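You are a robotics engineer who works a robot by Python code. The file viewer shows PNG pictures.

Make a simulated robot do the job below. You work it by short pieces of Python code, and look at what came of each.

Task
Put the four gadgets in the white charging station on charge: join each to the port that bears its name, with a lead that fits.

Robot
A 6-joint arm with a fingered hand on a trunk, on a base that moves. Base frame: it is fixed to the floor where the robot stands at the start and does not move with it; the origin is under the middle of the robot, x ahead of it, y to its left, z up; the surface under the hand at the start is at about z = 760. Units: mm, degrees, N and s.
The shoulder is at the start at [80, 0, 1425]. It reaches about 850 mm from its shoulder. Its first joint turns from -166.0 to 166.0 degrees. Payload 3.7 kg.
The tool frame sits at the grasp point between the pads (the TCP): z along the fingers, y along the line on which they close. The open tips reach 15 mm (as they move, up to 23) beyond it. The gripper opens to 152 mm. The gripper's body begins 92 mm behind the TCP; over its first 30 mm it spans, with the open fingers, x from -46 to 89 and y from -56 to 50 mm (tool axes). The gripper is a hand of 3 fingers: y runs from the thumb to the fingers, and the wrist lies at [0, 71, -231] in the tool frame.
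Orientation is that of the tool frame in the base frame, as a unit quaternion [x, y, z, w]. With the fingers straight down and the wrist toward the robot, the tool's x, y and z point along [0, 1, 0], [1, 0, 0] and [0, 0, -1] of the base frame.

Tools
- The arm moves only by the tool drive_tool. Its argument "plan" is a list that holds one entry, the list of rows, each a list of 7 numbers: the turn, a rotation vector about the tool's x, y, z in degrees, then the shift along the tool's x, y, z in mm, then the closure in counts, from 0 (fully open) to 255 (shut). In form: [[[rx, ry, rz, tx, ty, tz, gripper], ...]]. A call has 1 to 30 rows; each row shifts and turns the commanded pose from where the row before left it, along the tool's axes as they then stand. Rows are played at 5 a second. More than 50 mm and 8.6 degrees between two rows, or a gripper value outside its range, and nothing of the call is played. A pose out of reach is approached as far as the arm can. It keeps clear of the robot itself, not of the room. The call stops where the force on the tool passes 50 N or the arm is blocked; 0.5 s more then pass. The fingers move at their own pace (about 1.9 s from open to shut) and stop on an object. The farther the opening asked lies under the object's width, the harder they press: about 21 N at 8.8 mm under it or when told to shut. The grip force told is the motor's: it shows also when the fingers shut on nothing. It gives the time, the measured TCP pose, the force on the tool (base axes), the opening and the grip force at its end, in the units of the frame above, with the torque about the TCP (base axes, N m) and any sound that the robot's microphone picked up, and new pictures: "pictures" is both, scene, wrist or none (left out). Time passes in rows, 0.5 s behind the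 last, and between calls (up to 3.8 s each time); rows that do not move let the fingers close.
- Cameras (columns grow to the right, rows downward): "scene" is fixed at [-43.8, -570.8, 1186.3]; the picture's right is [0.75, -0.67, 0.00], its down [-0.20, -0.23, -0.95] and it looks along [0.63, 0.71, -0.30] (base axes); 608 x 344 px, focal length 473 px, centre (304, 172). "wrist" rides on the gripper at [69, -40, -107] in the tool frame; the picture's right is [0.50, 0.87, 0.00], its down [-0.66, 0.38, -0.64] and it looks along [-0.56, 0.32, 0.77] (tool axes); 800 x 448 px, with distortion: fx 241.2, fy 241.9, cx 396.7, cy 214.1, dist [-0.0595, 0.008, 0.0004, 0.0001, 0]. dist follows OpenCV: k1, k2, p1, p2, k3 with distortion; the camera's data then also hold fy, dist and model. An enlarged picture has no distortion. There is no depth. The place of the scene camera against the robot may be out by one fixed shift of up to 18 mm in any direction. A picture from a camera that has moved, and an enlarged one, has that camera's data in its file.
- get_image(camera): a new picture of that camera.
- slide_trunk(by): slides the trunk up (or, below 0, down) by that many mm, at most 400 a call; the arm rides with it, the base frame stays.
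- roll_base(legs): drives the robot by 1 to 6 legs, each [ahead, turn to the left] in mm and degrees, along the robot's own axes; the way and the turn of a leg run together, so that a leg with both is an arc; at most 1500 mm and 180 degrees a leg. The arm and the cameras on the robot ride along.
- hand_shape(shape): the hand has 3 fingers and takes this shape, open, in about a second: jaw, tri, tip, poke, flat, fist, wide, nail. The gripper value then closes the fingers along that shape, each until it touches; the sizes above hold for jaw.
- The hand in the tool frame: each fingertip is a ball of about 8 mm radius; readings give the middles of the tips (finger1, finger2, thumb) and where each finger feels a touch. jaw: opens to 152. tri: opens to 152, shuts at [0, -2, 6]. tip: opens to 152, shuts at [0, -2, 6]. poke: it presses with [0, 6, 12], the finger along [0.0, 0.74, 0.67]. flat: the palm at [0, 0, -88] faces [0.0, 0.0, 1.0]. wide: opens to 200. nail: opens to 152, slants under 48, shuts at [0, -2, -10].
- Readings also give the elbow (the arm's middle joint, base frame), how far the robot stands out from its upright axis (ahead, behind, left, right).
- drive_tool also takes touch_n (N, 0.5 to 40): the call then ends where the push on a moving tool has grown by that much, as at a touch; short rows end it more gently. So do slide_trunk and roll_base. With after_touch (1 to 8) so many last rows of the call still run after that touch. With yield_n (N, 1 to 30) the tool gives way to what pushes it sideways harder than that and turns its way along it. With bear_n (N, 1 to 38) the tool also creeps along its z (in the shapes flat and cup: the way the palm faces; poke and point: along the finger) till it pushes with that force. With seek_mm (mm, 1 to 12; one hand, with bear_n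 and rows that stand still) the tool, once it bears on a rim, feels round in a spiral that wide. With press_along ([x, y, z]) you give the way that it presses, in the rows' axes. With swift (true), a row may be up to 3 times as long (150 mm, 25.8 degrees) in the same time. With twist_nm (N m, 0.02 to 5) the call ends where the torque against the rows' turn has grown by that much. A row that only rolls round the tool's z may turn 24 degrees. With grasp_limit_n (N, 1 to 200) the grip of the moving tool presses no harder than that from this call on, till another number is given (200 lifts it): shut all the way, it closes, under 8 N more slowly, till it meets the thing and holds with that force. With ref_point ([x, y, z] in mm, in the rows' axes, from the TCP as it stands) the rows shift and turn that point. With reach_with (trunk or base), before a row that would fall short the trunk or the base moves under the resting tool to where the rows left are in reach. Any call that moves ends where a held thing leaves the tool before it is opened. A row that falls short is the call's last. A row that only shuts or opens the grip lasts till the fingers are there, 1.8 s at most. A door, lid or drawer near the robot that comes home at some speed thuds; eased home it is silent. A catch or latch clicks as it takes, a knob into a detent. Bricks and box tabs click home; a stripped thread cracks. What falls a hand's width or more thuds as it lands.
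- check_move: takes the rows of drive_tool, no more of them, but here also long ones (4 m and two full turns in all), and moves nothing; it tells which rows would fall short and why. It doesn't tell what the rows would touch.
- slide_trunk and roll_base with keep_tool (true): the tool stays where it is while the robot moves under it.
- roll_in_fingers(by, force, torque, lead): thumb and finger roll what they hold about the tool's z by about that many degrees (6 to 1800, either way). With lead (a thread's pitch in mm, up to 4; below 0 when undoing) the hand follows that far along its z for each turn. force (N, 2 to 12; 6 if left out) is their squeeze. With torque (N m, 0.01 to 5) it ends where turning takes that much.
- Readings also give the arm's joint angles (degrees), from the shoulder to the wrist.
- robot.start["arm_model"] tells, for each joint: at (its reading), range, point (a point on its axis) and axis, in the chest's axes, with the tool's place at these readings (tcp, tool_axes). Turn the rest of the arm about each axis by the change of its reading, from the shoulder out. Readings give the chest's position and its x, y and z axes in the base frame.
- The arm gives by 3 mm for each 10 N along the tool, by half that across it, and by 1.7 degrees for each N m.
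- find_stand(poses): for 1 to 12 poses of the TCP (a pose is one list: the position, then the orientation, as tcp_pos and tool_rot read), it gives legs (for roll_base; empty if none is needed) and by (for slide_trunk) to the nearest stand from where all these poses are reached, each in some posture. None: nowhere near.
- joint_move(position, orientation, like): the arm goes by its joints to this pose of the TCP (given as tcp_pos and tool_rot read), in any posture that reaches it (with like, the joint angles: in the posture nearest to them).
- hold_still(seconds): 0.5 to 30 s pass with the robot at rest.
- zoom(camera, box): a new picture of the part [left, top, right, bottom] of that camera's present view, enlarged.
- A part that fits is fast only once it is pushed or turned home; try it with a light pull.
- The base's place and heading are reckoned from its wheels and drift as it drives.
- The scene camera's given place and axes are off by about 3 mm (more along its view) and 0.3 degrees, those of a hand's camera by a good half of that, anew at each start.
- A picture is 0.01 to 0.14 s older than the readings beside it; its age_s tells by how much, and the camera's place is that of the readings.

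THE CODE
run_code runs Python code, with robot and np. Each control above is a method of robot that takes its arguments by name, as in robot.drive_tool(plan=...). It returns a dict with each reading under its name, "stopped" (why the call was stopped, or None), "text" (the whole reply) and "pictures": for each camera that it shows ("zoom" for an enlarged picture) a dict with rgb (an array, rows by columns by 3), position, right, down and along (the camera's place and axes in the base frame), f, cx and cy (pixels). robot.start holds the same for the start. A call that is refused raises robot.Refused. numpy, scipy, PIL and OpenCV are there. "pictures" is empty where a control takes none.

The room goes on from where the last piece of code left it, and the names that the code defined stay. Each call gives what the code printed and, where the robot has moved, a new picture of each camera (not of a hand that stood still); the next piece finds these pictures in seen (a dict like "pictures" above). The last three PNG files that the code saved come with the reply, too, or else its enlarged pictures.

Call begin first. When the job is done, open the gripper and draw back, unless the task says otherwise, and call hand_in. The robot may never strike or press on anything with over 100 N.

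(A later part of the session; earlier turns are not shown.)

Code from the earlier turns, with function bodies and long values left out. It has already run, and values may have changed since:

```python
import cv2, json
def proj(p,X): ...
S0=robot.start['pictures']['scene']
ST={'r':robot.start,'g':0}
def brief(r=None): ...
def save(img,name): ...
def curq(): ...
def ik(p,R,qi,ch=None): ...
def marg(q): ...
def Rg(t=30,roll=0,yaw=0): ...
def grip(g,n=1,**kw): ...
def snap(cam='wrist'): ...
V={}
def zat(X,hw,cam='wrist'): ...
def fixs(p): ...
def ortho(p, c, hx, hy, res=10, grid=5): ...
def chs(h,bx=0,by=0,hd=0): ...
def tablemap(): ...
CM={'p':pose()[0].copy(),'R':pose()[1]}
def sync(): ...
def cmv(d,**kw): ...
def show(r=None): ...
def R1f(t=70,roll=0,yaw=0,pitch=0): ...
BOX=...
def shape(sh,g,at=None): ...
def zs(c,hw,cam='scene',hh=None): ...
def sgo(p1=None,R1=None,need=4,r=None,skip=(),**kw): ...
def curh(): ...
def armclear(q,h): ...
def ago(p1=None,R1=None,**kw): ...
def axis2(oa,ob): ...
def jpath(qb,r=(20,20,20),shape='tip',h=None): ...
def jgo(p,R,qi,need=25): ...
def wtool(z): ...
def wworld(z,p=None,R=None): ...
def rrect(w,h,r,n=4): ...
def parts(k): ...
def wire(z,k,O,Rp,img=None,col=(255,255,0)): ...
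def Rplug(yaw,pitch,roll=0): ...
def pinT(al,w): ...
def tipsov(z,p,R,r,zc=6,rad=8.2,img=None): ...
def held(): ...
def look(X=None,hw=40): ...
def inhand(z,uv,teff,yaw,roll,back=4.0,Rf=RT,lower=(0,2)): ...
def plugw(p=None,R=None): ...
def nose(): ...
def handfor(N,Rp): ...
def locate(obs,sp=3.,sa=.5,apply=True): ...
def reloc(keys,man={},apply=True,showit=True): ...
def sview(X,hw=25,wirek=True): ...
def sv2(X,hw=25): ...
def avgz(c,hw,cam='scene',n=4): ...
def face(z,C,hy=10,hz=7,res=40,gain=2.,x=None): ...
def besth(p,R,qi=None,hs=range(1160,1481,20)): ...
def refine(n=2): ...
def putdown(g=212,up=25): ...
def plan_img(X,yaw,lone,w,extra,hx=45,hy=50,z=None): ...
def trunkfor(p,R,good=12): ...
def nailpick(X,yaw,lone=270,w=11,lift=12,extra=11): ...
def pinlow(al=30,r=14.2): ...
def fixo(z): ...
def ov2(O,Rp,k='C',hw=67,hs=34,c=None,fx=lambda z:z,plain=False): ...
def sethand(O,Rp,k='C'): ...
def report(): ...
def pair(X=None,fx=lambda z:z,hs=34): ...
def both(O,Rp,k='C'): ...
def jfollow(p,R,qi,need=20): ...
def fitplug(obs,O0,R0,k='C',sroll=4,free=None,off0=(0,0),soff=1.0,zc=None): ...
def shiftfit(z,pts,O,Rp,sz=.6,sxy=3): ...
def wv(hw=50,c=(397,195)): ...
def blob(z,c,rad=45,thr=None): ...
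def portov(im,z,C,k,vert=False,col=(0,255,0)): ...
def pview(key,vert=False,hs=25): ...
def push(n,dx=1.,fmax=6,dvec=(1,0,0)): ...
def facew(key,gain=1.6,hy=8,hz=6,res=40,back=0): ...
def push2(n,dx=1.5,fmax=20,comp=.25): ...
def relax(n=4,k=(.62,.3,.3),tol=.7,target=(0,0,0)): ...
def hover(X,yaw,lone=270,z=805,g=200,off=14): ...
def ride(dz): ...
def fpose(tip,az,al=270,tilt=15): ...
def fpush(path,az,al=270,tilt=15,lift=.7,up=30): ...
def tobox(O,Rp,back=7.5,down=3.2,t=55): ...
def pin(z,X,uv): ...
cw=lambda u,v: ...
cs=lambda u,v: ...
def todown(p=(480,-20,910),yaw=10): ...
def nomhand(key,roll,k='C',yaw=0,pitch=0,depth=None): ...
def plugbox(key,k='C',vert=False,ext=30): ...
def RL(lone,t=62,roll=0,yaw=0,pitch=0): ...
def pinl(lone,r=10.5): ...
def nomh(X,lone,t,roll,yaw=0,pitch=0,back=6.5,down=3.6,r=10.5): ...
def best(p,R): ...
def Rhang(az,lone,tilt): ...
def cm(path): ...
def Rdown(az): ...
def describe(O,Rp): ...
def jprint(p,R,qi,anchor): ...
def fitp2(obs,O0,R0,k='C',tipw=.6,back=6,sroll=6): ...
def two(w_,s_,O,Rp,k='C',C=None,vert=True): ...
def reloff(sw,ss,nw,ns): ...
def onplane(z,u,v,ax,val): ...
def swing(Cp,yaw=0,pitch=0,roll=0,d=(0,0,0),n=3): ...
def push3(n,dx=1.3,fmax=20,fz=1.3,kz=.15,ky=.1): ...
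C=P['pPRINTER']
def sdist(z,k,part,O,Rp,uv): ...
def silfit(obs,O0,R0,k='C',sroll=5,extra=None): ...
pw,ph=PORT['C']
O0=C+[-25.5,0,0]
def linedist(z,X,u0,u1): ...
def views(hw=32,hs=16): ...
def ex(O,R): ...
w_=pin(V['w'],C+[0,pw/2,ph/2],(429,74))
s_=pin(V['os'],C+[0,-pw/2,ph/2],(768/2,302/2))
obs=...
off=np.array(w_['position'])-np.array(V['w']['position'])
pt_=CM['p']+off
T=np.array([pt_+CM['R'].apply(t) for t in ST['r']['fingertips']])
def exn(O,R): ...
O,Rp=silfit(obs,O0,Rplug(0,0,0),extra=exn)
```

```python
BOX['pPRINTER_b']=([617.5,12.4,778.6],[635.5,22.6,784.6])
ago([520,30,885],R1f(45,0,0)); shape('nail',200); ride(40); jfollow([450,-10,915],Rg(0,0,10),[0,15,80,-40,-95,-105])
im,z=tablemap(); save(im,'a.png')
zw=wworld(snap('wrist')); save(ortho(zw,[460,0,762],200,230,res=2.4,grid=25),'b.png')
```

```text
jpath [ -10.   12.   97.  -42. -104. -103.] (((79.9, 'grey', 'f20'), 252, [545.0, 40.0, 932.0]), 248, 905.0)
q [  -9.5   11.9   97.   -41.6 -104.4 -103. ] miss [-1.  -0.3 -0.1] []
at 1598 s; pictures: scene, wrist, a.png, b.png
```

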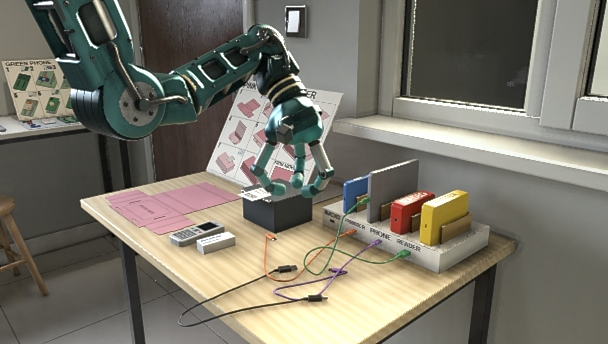

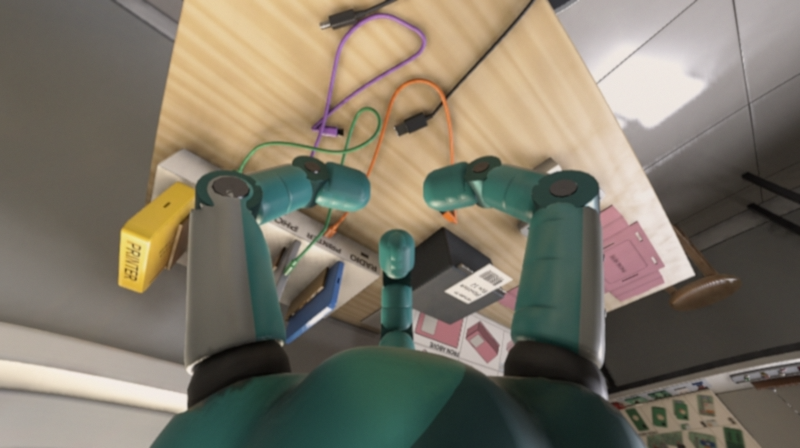

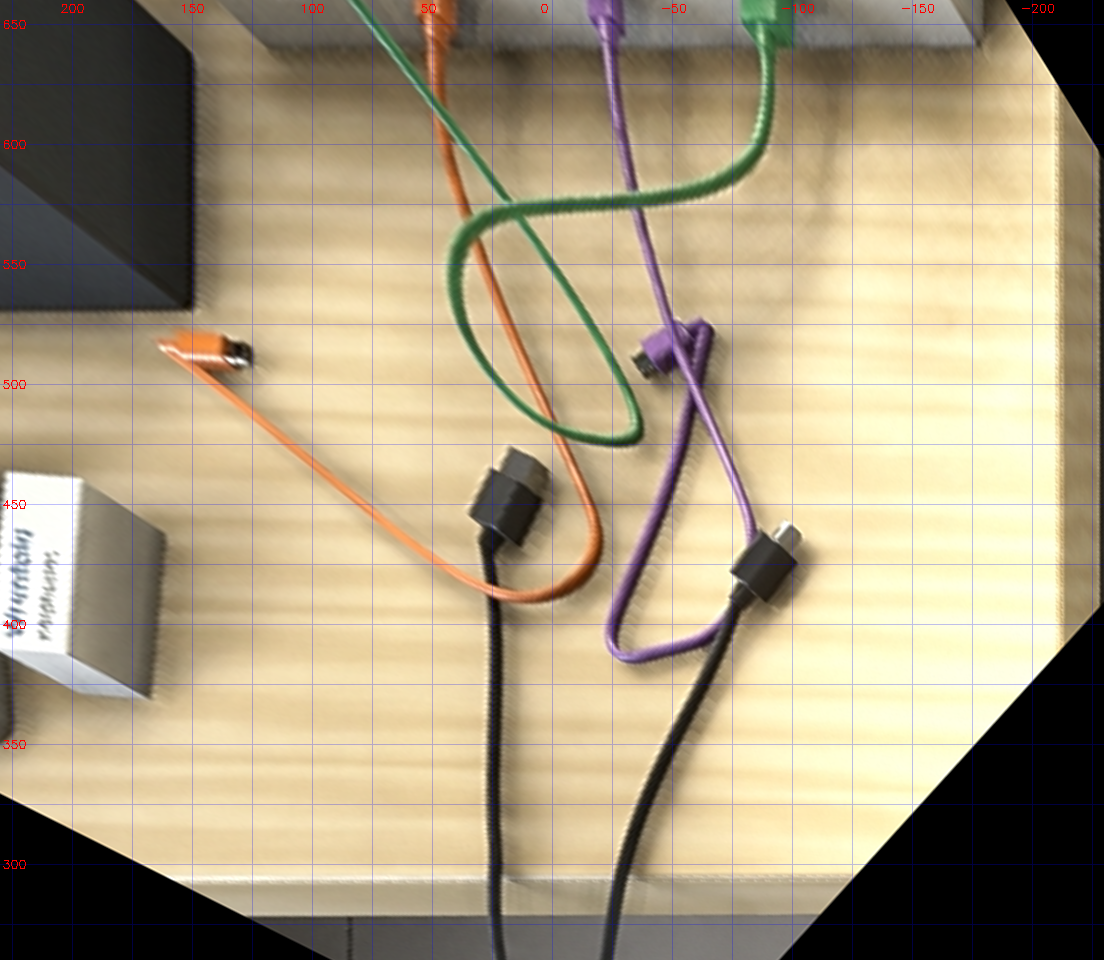

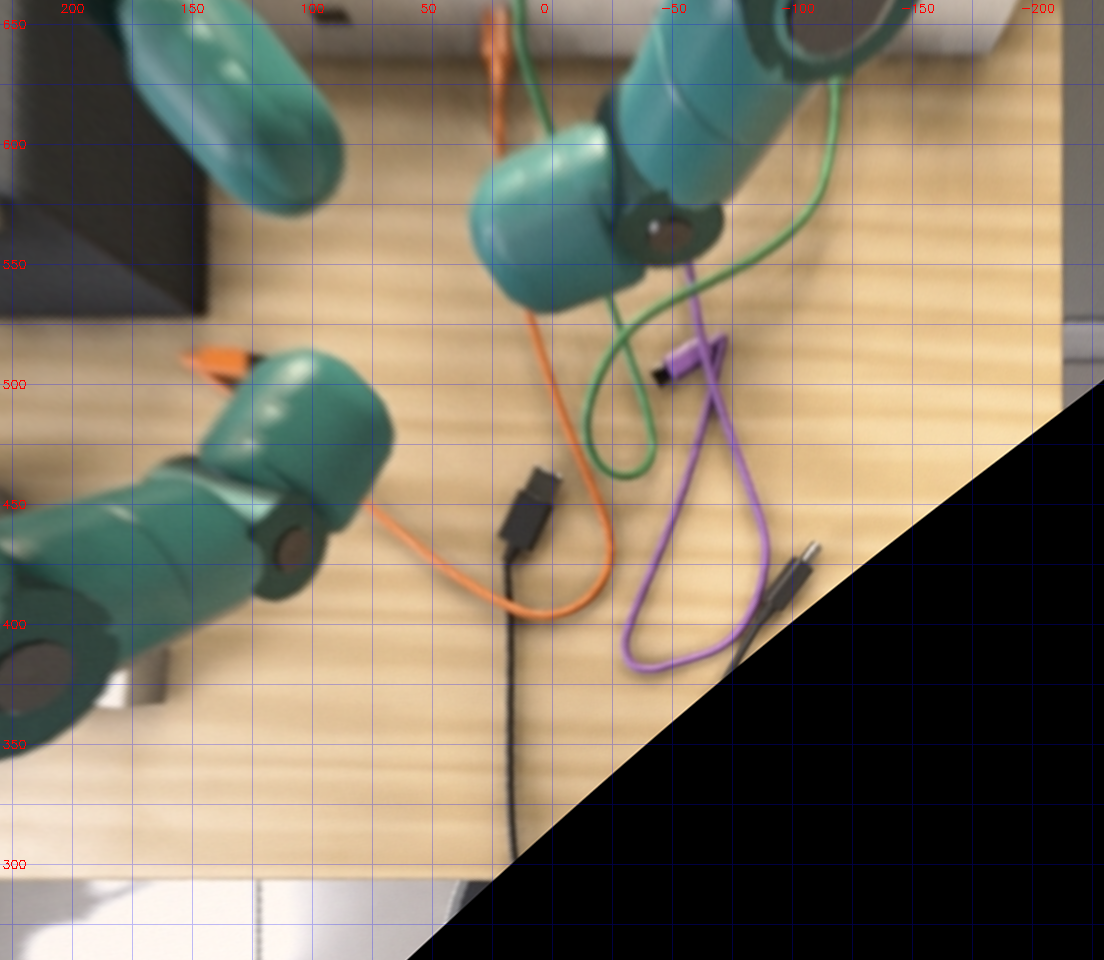

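```python
a=fixs(zs(proj(fixs(S0),[430,15,764]),22)); b=fixs(zs(proj(fixs(S0),[400,-90,764]),26)); c=fixs(zs(proj(fixs(S0),[500,-60,764]),26))
w1=zat([435,15,764],40); w2=zat([490,-60,764],50)
up=lambda z:cv2.resize(z['rgb'],(800,448),interpolation=cv2.INTER_CUBIC)
save(np.vstack([np.hstack([up(a),up(b)]),np.hstack([w1['rgb'],w2['rgb']])]),'a.png'); save(up(c),'b.png')
```

```text
at 1598 s; pictures: a.png, b.png
```

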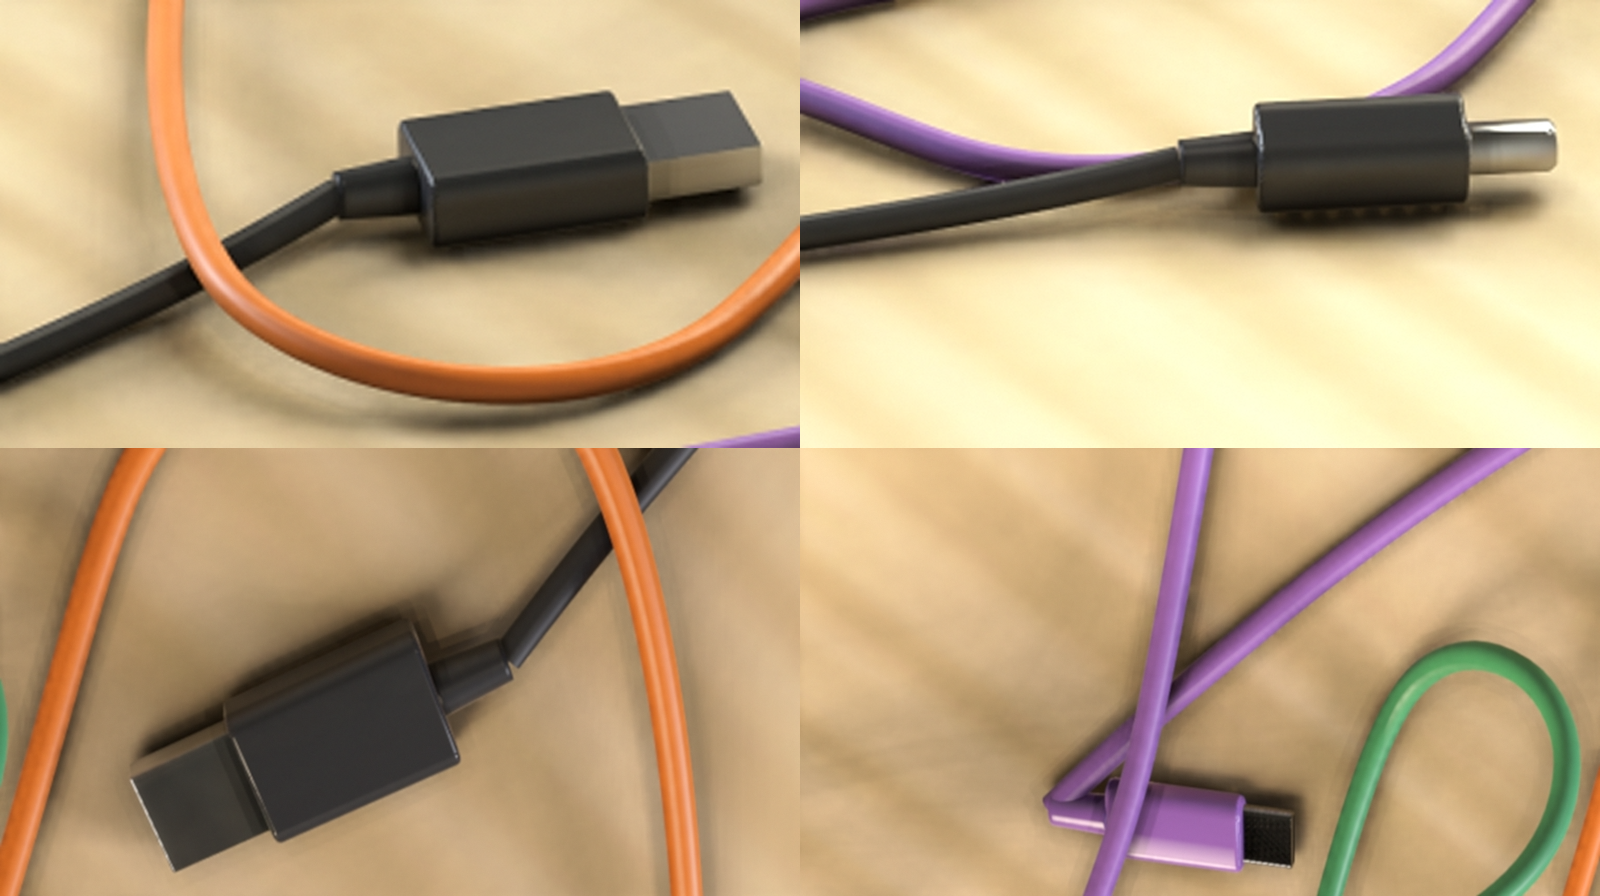

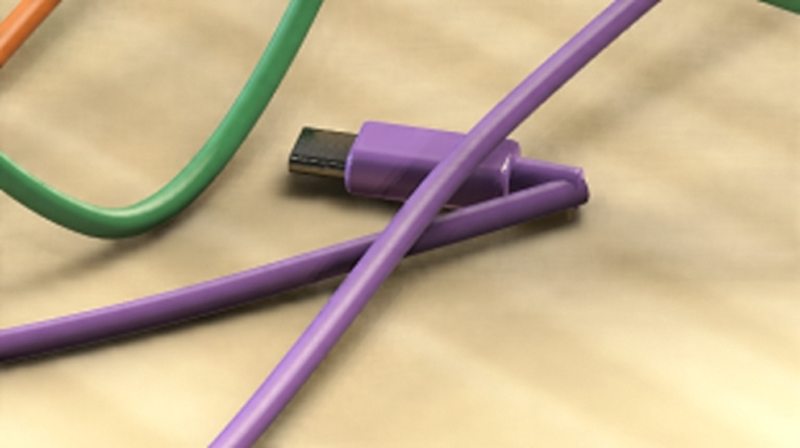

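```python
X=[432,-45]
for yaw,p in [(-137,[432,-45,760]),(-137,[432,-45,830]),(-77,[432,-45,760]),(-60,[390,-20,830]),(0,[370,20,830]),(60,[345,55,830]),(60,[345,55,760]),(75,[345,55,760])]:
    print(yaw,p,[ (h,round(float(marg(q)),0),round(float(e),1)) for h in (1300,1360,1420,1470) for q,e in [ik(np.array(p,float),Rg(0,0,yaw),[0,15,80,-40,-95,-95-yaw],chs(h))]])
print(curh())
```

```text
-137 [432, -45, 760] [(1300, 0.0, 56.2), (1360, 0.0, 6.0), (1420, 16.0, 0.0), (1470, 11.0, 20.8)]
-137 [432, -45, 830] [(1300, 0.0, 102.5), (1360, 0.0, 64.3), (1420, 0.0, 14.5), (1470, 9.0, 0.0)]
-77 [432, -45, 760] [(1300, 0.0, 62.3), (1360, 0.0, 16.7), (1420, 16.0, 0.0), (1470, 11.0, 26.2)]
-60 [390, -20, 830] [(1300, 0.0, 135.1), (1360, 0.0, 88.9), (1420, 0.0, 38.1), (1470, 2.0, 0.0)]
0 [370, 20, 830] [(1300, 0.0, 32.0), (1360, 1.0, 0.0), (1420, 11.0, 0.0), (1470, 20.0, 0.0)]
60 [345, 55, 830] [(1300, 17.0, 0.0), (1360, 28.0, 0.0), (1420, 41.0, 0.0), (1470, 53.0, 0.0)]
60 [345, 55, 760] [(1300, 30.0, 0.0), (1360, 43.0, 0.0), (1420, 56.0, 0.0), (1470, 60.0, 0.0)]
75 [345, 55, 760] [(1300, 28.0, 0.0), (1360, 34.0, 0.0), (1420, 42.0, 0.0), (1470, 51.0, 0.0)]
1419.7
at 1598 s; pictures: none, as the robot has not moved
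```

```python
X=[430,-44]
ago([432,-45,870],Rg(0,0,-5)); hover(X,-17,z=815,g=215)
print(curh(),curq())
save(plan_img(X,-17,270,3.3,14,hx=50,hy=55),'a.png')
```

```text
refine [ 1.84 -1.62 -0.3 ] [0.23 0.   0.09]
1419.7 [  -3.    10.8   77.   -37.7 -100.8  -73. ]
at 1602 s; pictures: scene, wrist, a.png
```

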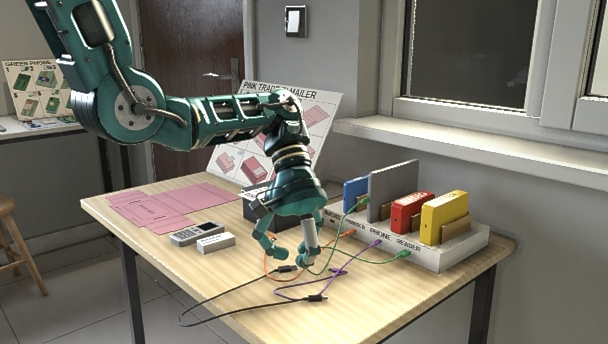

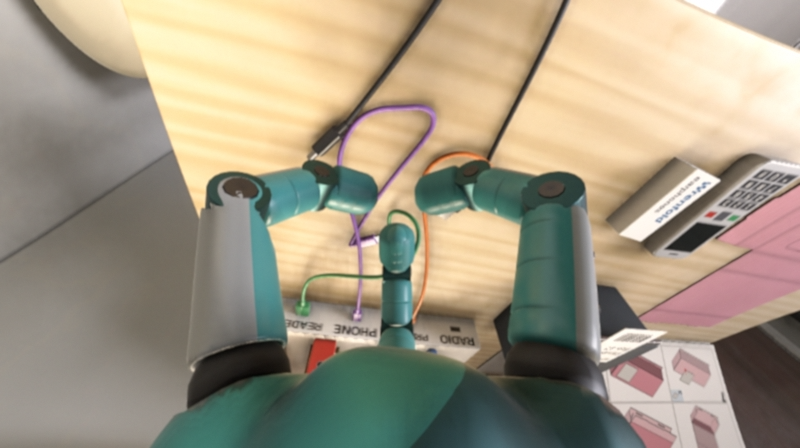

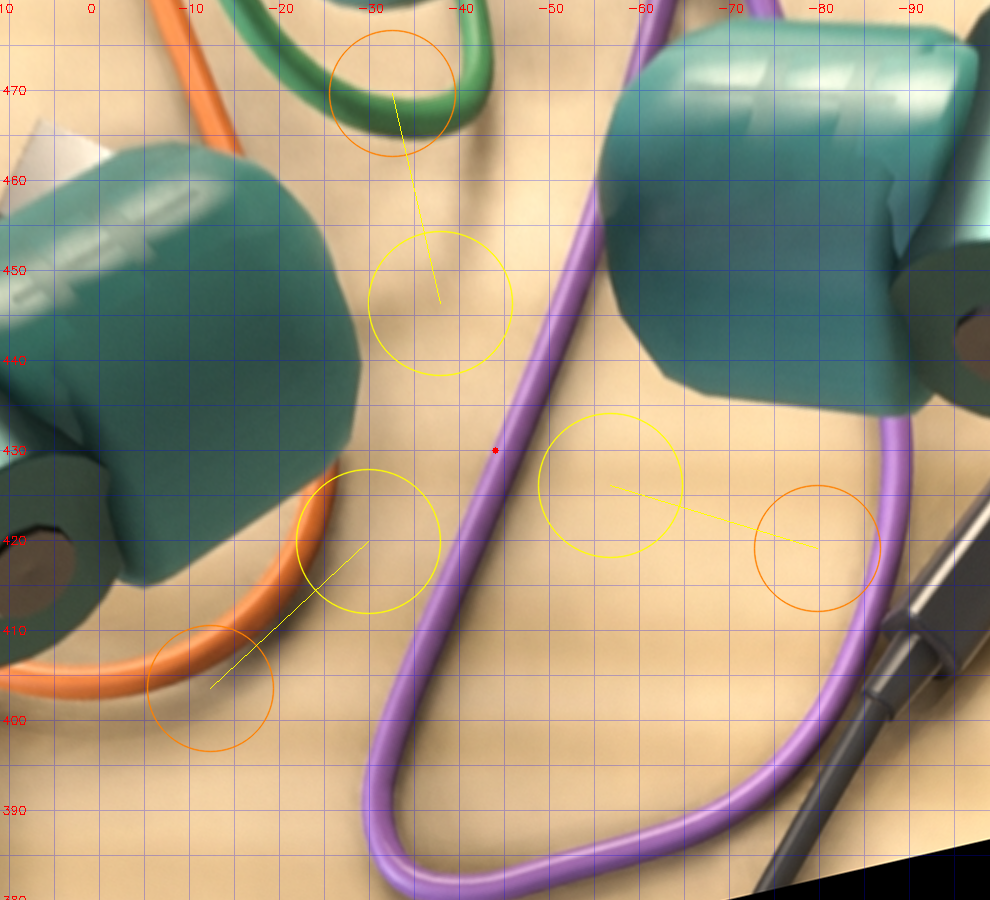

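```python
X=[435,-46.8]
print(nailpick(X,-21,270,3.3,lift=14,extra=13))
save(zs(proj(fixs(S0),[450,-40,775]),60)['rgb'],'a.png')
```

```text
z [436.0, -42.8, 759.6] F [-0.6, 0.1, 2.6] w 16.1 gf 0.1 tips [[12.8, 7.8, -10.5], [-13.5, 7.5, -9.7], [0.3, -16.8, -9.2]] touch None stopped in row 19: the force on the tool changed by as much as was asked; the commanded pose now lies on the row's line, as far along as the tool got
z [435.9, -42.7, 759.5] F [-0.37, 0.59, 2.84] w 16.0 gf 0.1 tips [[12.8, 7.8, -10.5], [-13.5, 7.5, -9.7], [0.3, -16.8, -9.2]] touch None 
z [435.8, -42.2, 761.3] F [-0.82, 0.65, 4.77] w 0.0 gf 4.8 tips [[9.2, 5.1, -9.2], [-7.9, 5.3, -8.5], [-0.2, -6.7, -8.9]] touch None 
z [436.5, -42.9, 774.2] F [-0.24, 0.29, -0.08] w 0.0 gf 5.4 tips [[9.2, 5.1, -9.2], [-7.9, 5.3, -8.5], [-0.2, -6.7, -8.9]] touch None 
False
at 1611 s; pictures: scene, wrist, pick.png, a.png
```

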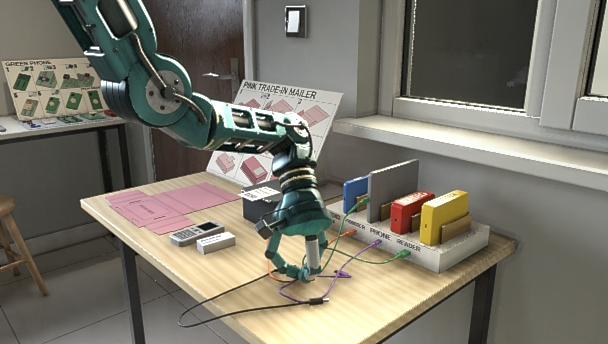

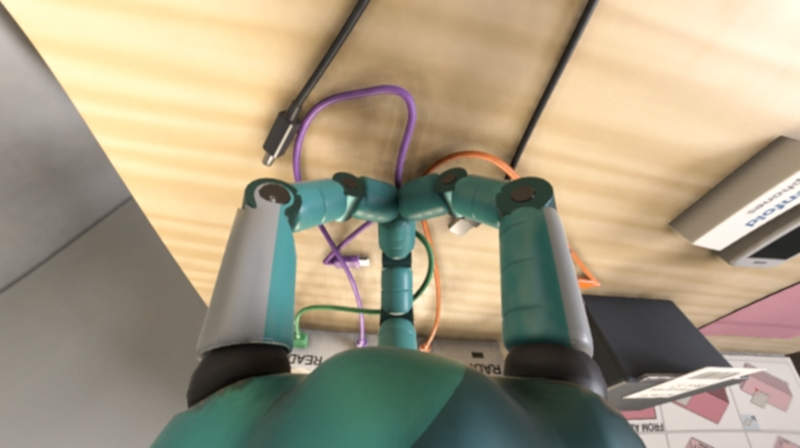

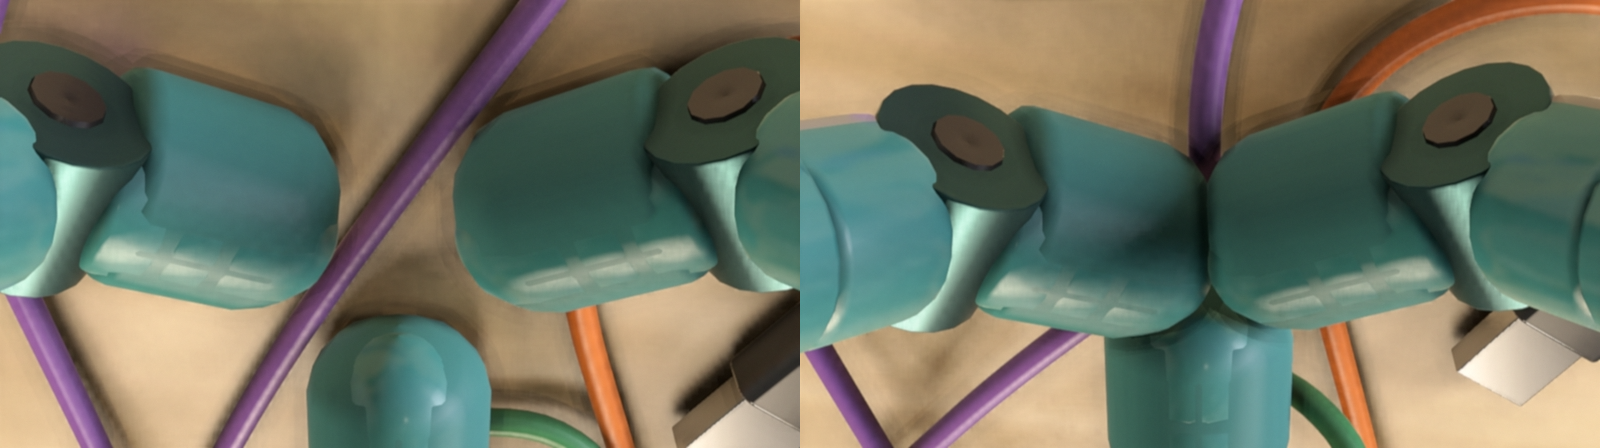

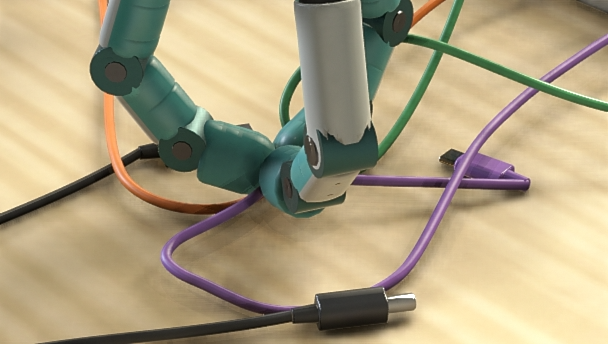

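```python
def look(X=(430,-10,780),hw=80,name='a.png'):
    z=zs(proj(fixs(S0),X),hw); save(cv2.resize(z['rgb'],None,fx=1.5,fy=1.5,interpolation=cv2.INTER_CUBIC),name); V['os']=fixs(z)
sgo([405,-30,785],Rg(0,0,-15),step=6,astep=3,tail=1,touch_n=4); show(); look(name='a.png')
sgo([385,-18,800],Rg(0,0,15),step=6,astep=4,tail=1,touch_n=4); show(); look(name='b.png')
```

```text
z [404.2, -30.5, 782.5] F [-0.9, -0.1, -0.3] w 0.0 gf 5.2 tips [[7.6, 4.7, -9.4], [-7.9, 5.3, -8.5], [-0.2, -6.7, -8.9]] touch None 
z [385.8, -19.3, 798.7] F [-0.3, -0.1, -0.4] w 0.0 gf 5.0 tips [[7.6, 4.7, -9.4], [-7.9, 5.3, -8.5], [-0.2, -6.7, -8.9]] touch None
at 1615 s; pictures: scene, wrist, a.png, b.png
```

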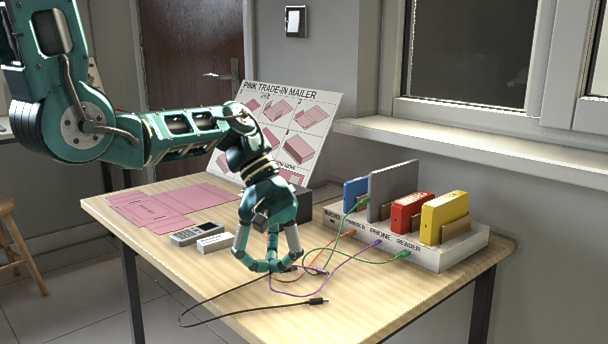

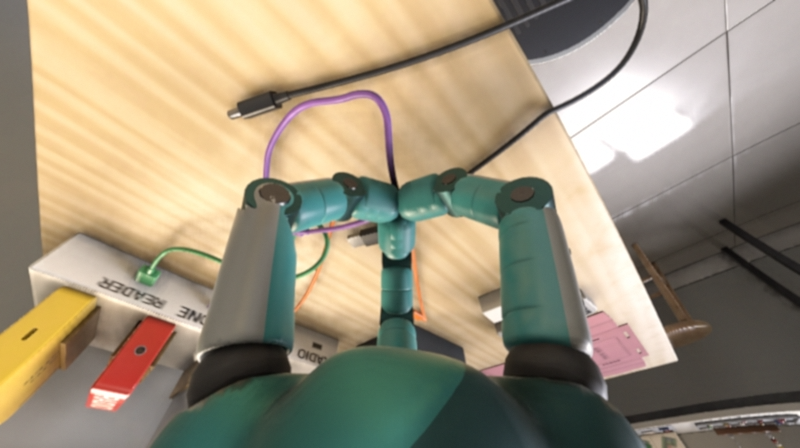

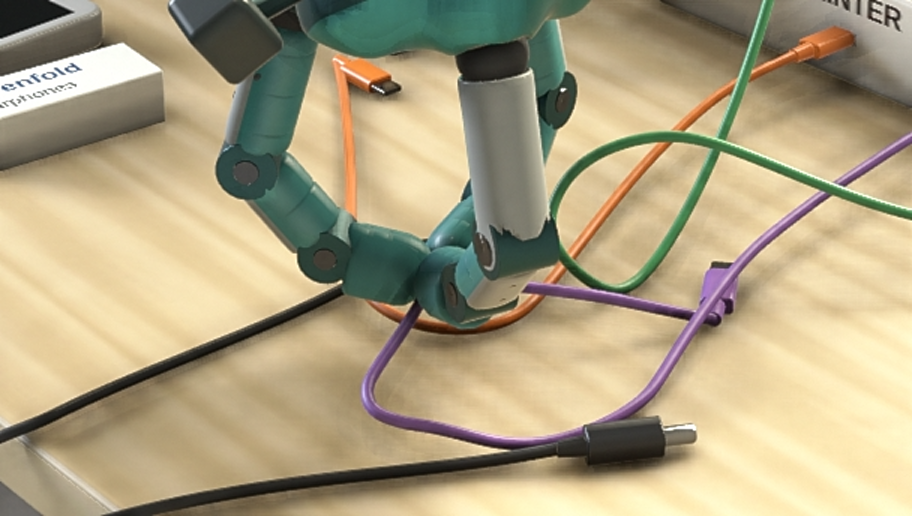

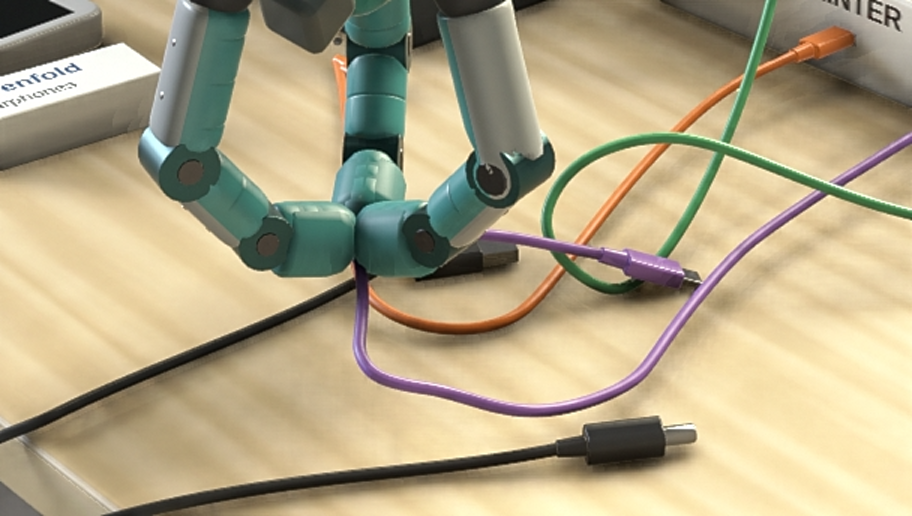

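```python
ago([372,-10,845],Rg(0,0,25),step=8,astep=4,tail=1,touch_n=4); show(); look(X=(420,0,790),hw=95,name='a.png')
ago([362,25,848],Rg(0,0,70),step=8,astep=5,tail=1,touch_n=4); show()
ago([360,45,848],Rg(0,0,93),step=8,astep=5,tail=1,touch_n=4); show(); look(X=(420,0,790),hw=95,name='b.png'); print(curq())
```

```text
z [371.8, -10.4, 843.0] F [-0.2, -0.6, -1.3] w 0.0 gf 4.3 tips [[7.6, 4.7, -9.4], [-7.9, 5.3, -8.5], [-0.2, -6.7, -8.9]] touch None 
z [362.1, 24.2, 845.3] F [0.0, 0.1, -0.1] w 0.0 gf 5.3 tips [[7.6, 4.7, -9.4], [-7.9, 5.3, -8.5], [-0.2, -6.7, -8.9]] touch None 
trunk -> 1468
z [360.7, 45.3, 844.1] F [1.0, 0.2, 0.3] w 0.0 gf 4.5 tips [[7.6, 4.7, -9.4], [-7.2, 5.5, -7.5], [-0.2, -6.7, -8.9]] touch None 
[ -11.3  -13.5   99.7   -7.7  -46.8 -168.5]
at 1625 s; pictures: scene, wrist, a.png, b.png
```

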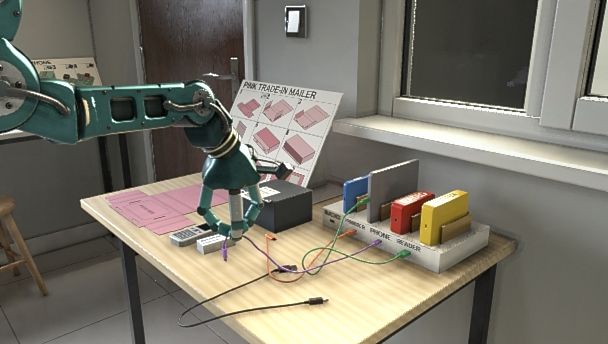

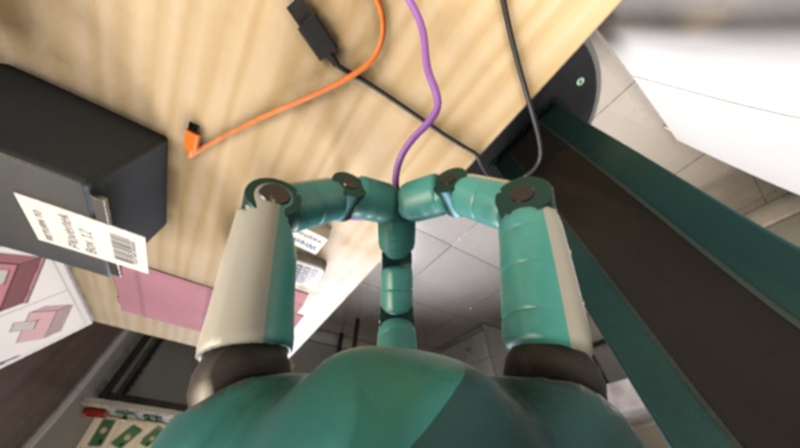

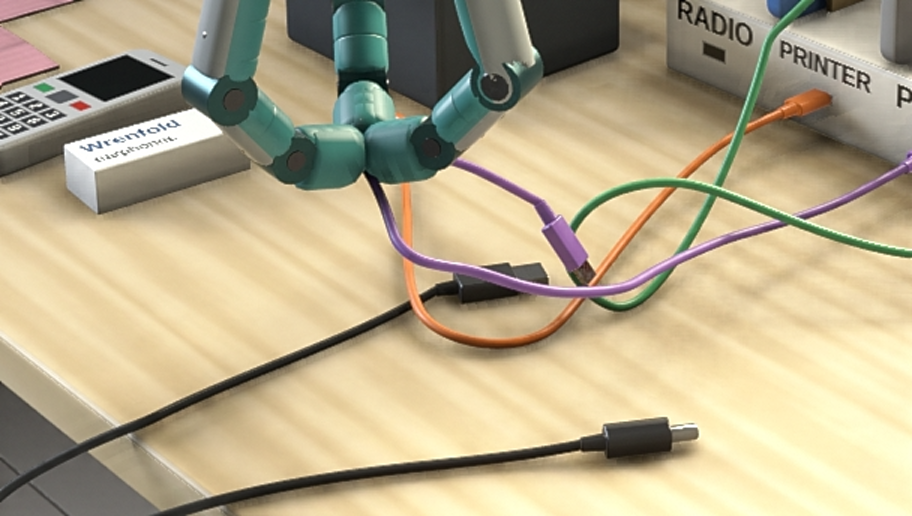

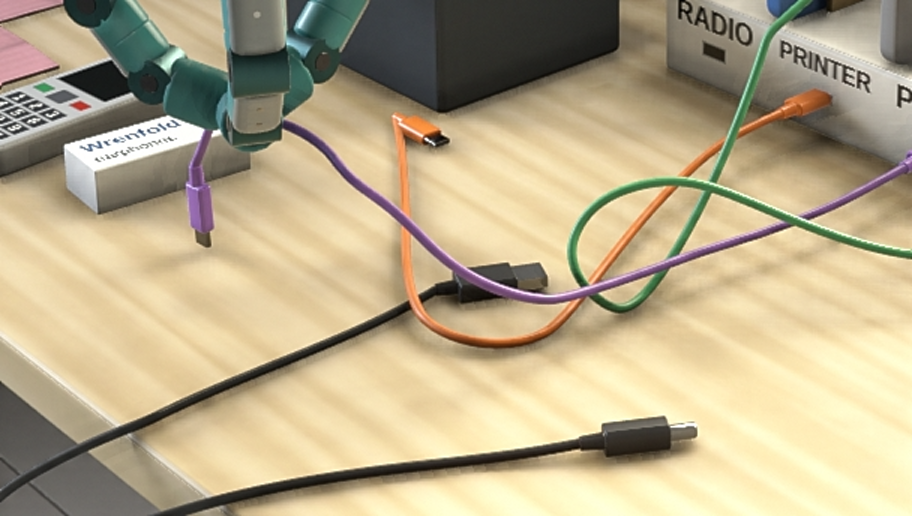

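```python
z=V['os']
def ray(z,uv):
    d=np.array(z['along'])+(uv[0]-z['cx'])/z['f']*np.array(z['right'])+(uv[1]-z['cy'])/z['f']*np.array(z['down']); return np.array(z['position']),d/np.linalg.norm(d)
def atz(z,uv,h):
    o,d=ray(z,uv); return o+d*(h-o[2])/d[2]
for h in (820,810,800,790): 
    X=atz(z,np.array([197,165])/1.5,h); print(X.round(),np.linalg.norm(X-(CM['p']+[0,0,5])).round())
ago([358,48,812],step=8,tail=1,touch_n=3); look(X=(400,40,780),hw=70,name='a.png')
ago([356,46,775],step=6,tail=1,touch_n=3); look(X=(400,40,780),hw=70,name='b.png')
```

```text
[360.  74. 820.] 44.0
[371.  92. 810.] 65.0
[381. 110. 800.] 87.0
[392. 128. 790.] 109.0
at 1629 s; pictures: scene, wrist, a.png, b.png
```

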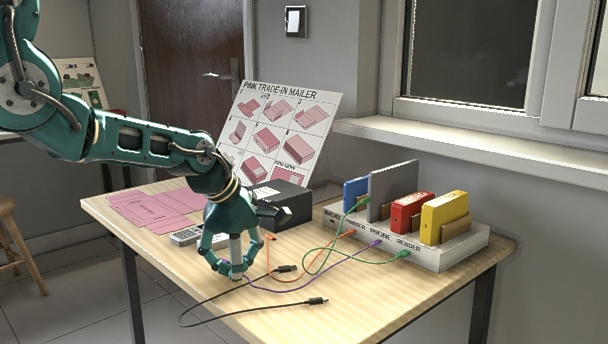

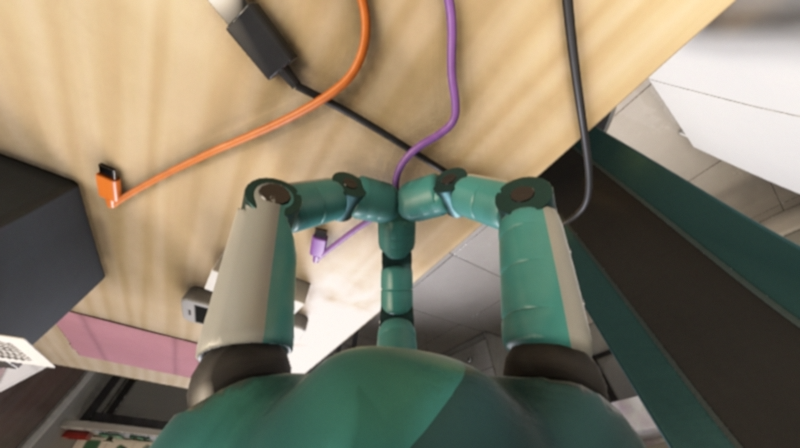

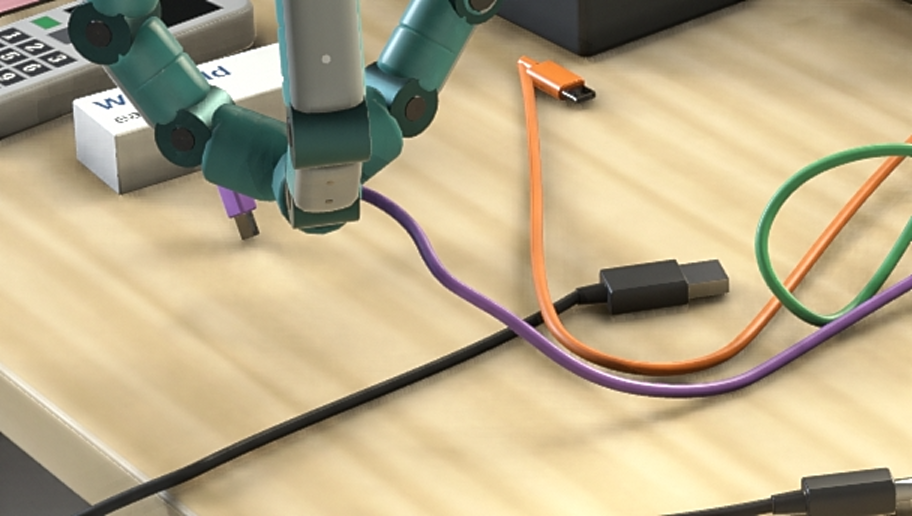

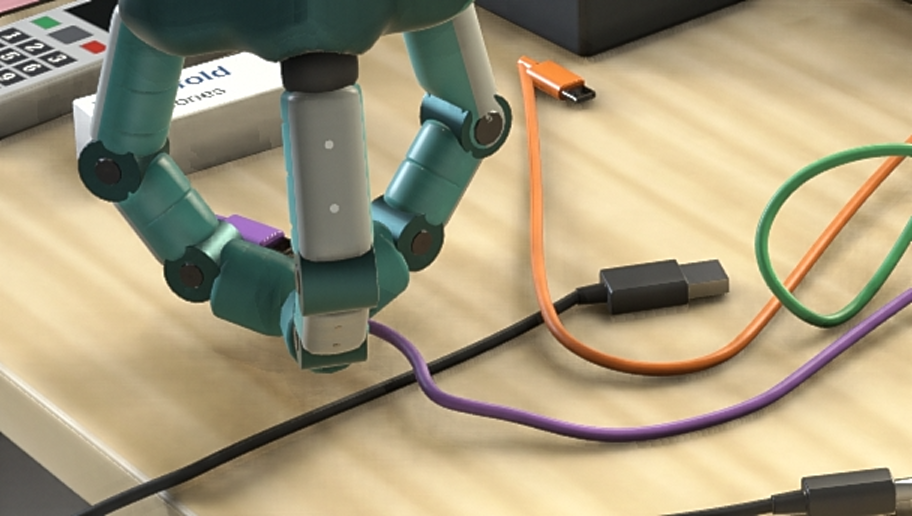

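```python
ago([333,50,770],step=5,tail=1,touch_n=3); show()
r=cmv([0,0,755-CM['p'][2]],step=1.5,touch_n=2,quiet=True); show()
for g in (246,238,230,220): grip(g,2,grasp_limit_n=200)
cmv([0,0,45],step=10,quiet=True,tail=1)
look(X=(380,60,770),hw=70,name='a.png')
```

```text
z [331.5, 48.1, 767.3] F [0.0, -0.1, 0.7] w 0.0 gf 5.5 tips [[7.6, 4.7, -9.4], [-7.2, 5.5, -7.5], [-0.2, -6.7, -8.9]] touch None 
z [331.4, 48.3, 760.0] F [-0.5, -0.4, 0.7] w 0.0 gf 5.0 tips [[7.6, 4.7, -9.4], [-8.3, 5.2, -9.8], [-0.2, -6.7, -8.9]] touch None stopped in row 6: the force on the tool changed by as much as was asked; the commanded pose now lies on the row's line, as far along as the tool got
at 1637 s; pictures: scene, wrist, a.png
```

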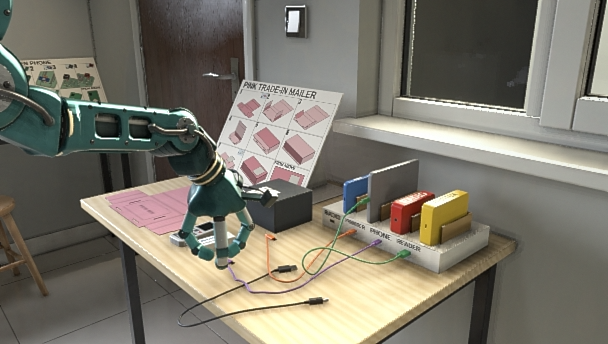

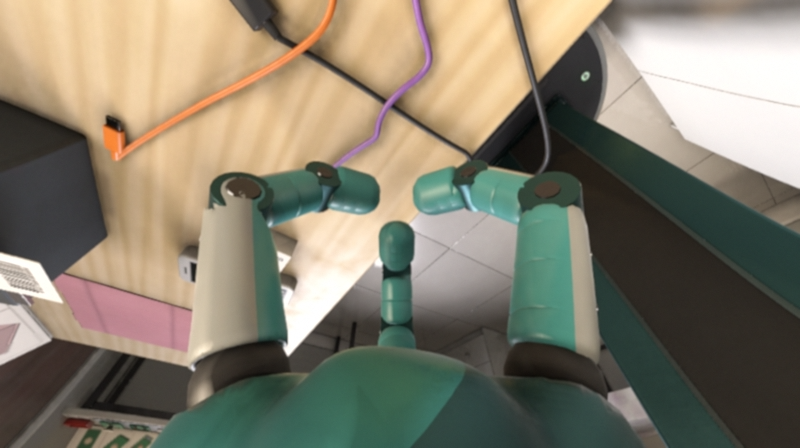

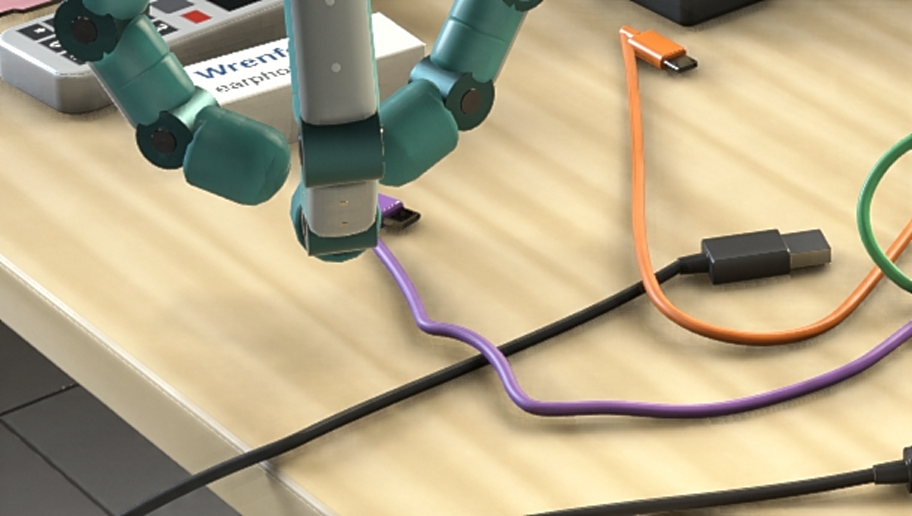

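```python
ago([350,60,830],Rg(0,0,50),step=20,astep=7)
X=[368,88]; hover(X,8,z=815,g=215); print(curh(),curq())
save(plan_img(X,8,30,3.3,14,hx=50,hy=60),'a.png')
```

```text
refine [0.83 0.45 0.07] [-0.06  0.3   0.11]
1467.0 [-29.    3.8  75.5 -36.9 -95.1 -67.4]
at 1644 s; pictures: scene, wrist, a.png
```

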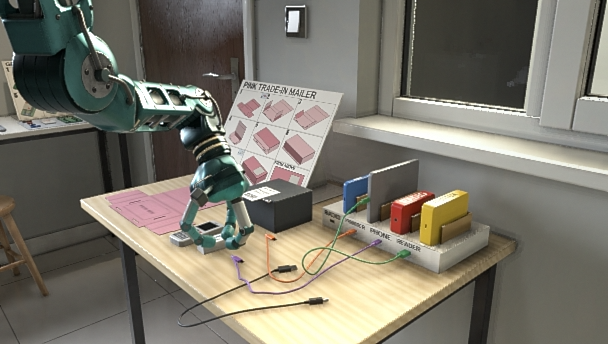

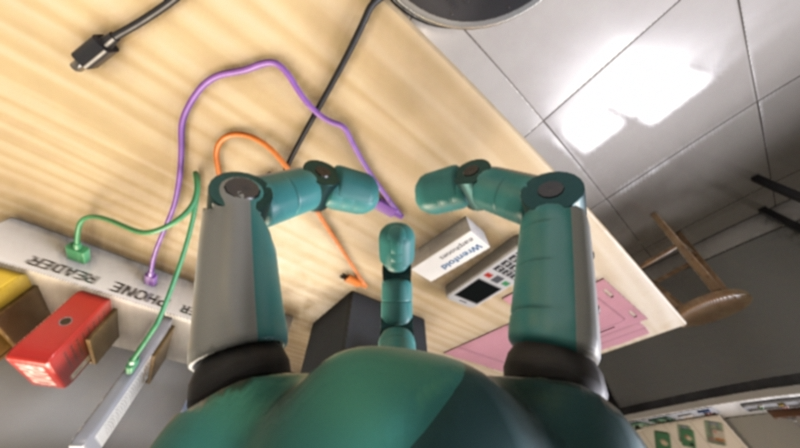

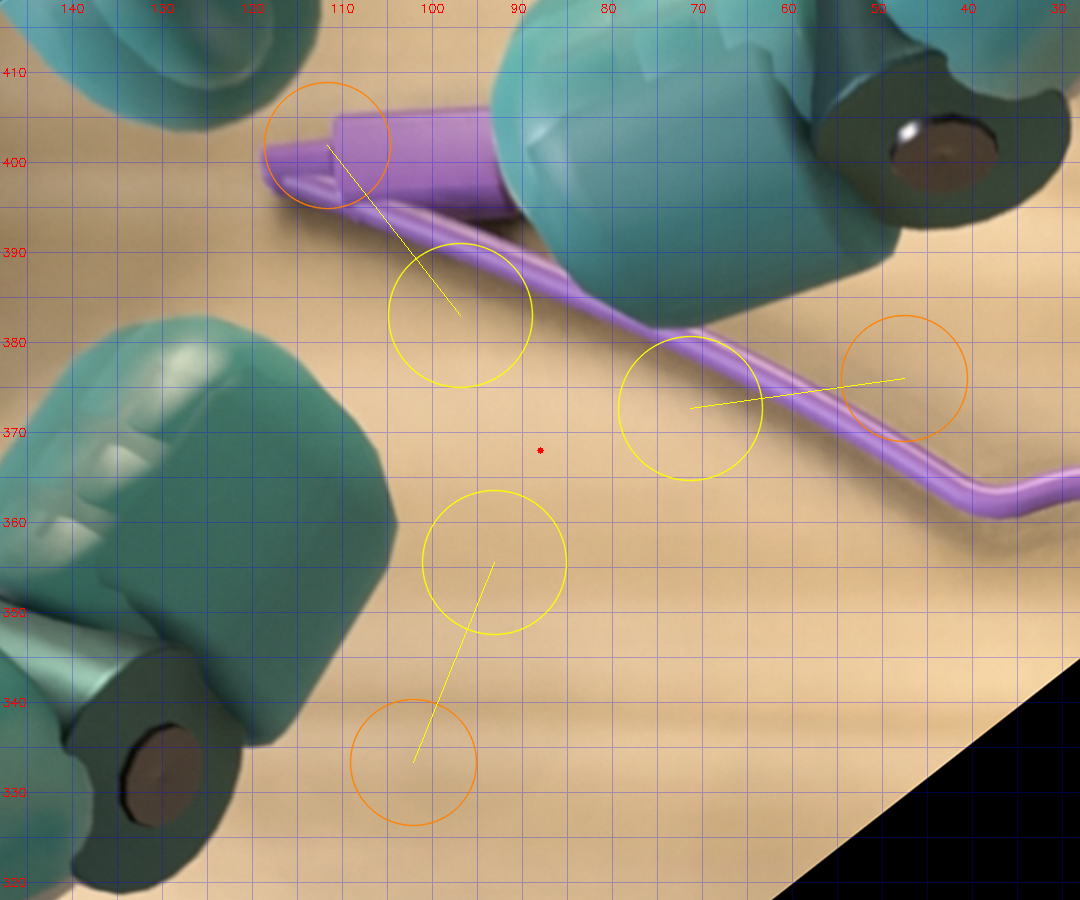

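```python
X=[374,61]; hover(X,4,z=800,g=215)
save(plan_img(X,4,30,3.3,13,hx=45,hy=60),'a.png')
look(X=(380,70,765),hw=35,name='b.png')
```

```text
refine [ 0.14 -0.94  1.1 ] [ 0.27 -0.14  0.2 ]
at 1646 s; pictures: scene, wrist, a.png, b.png
```

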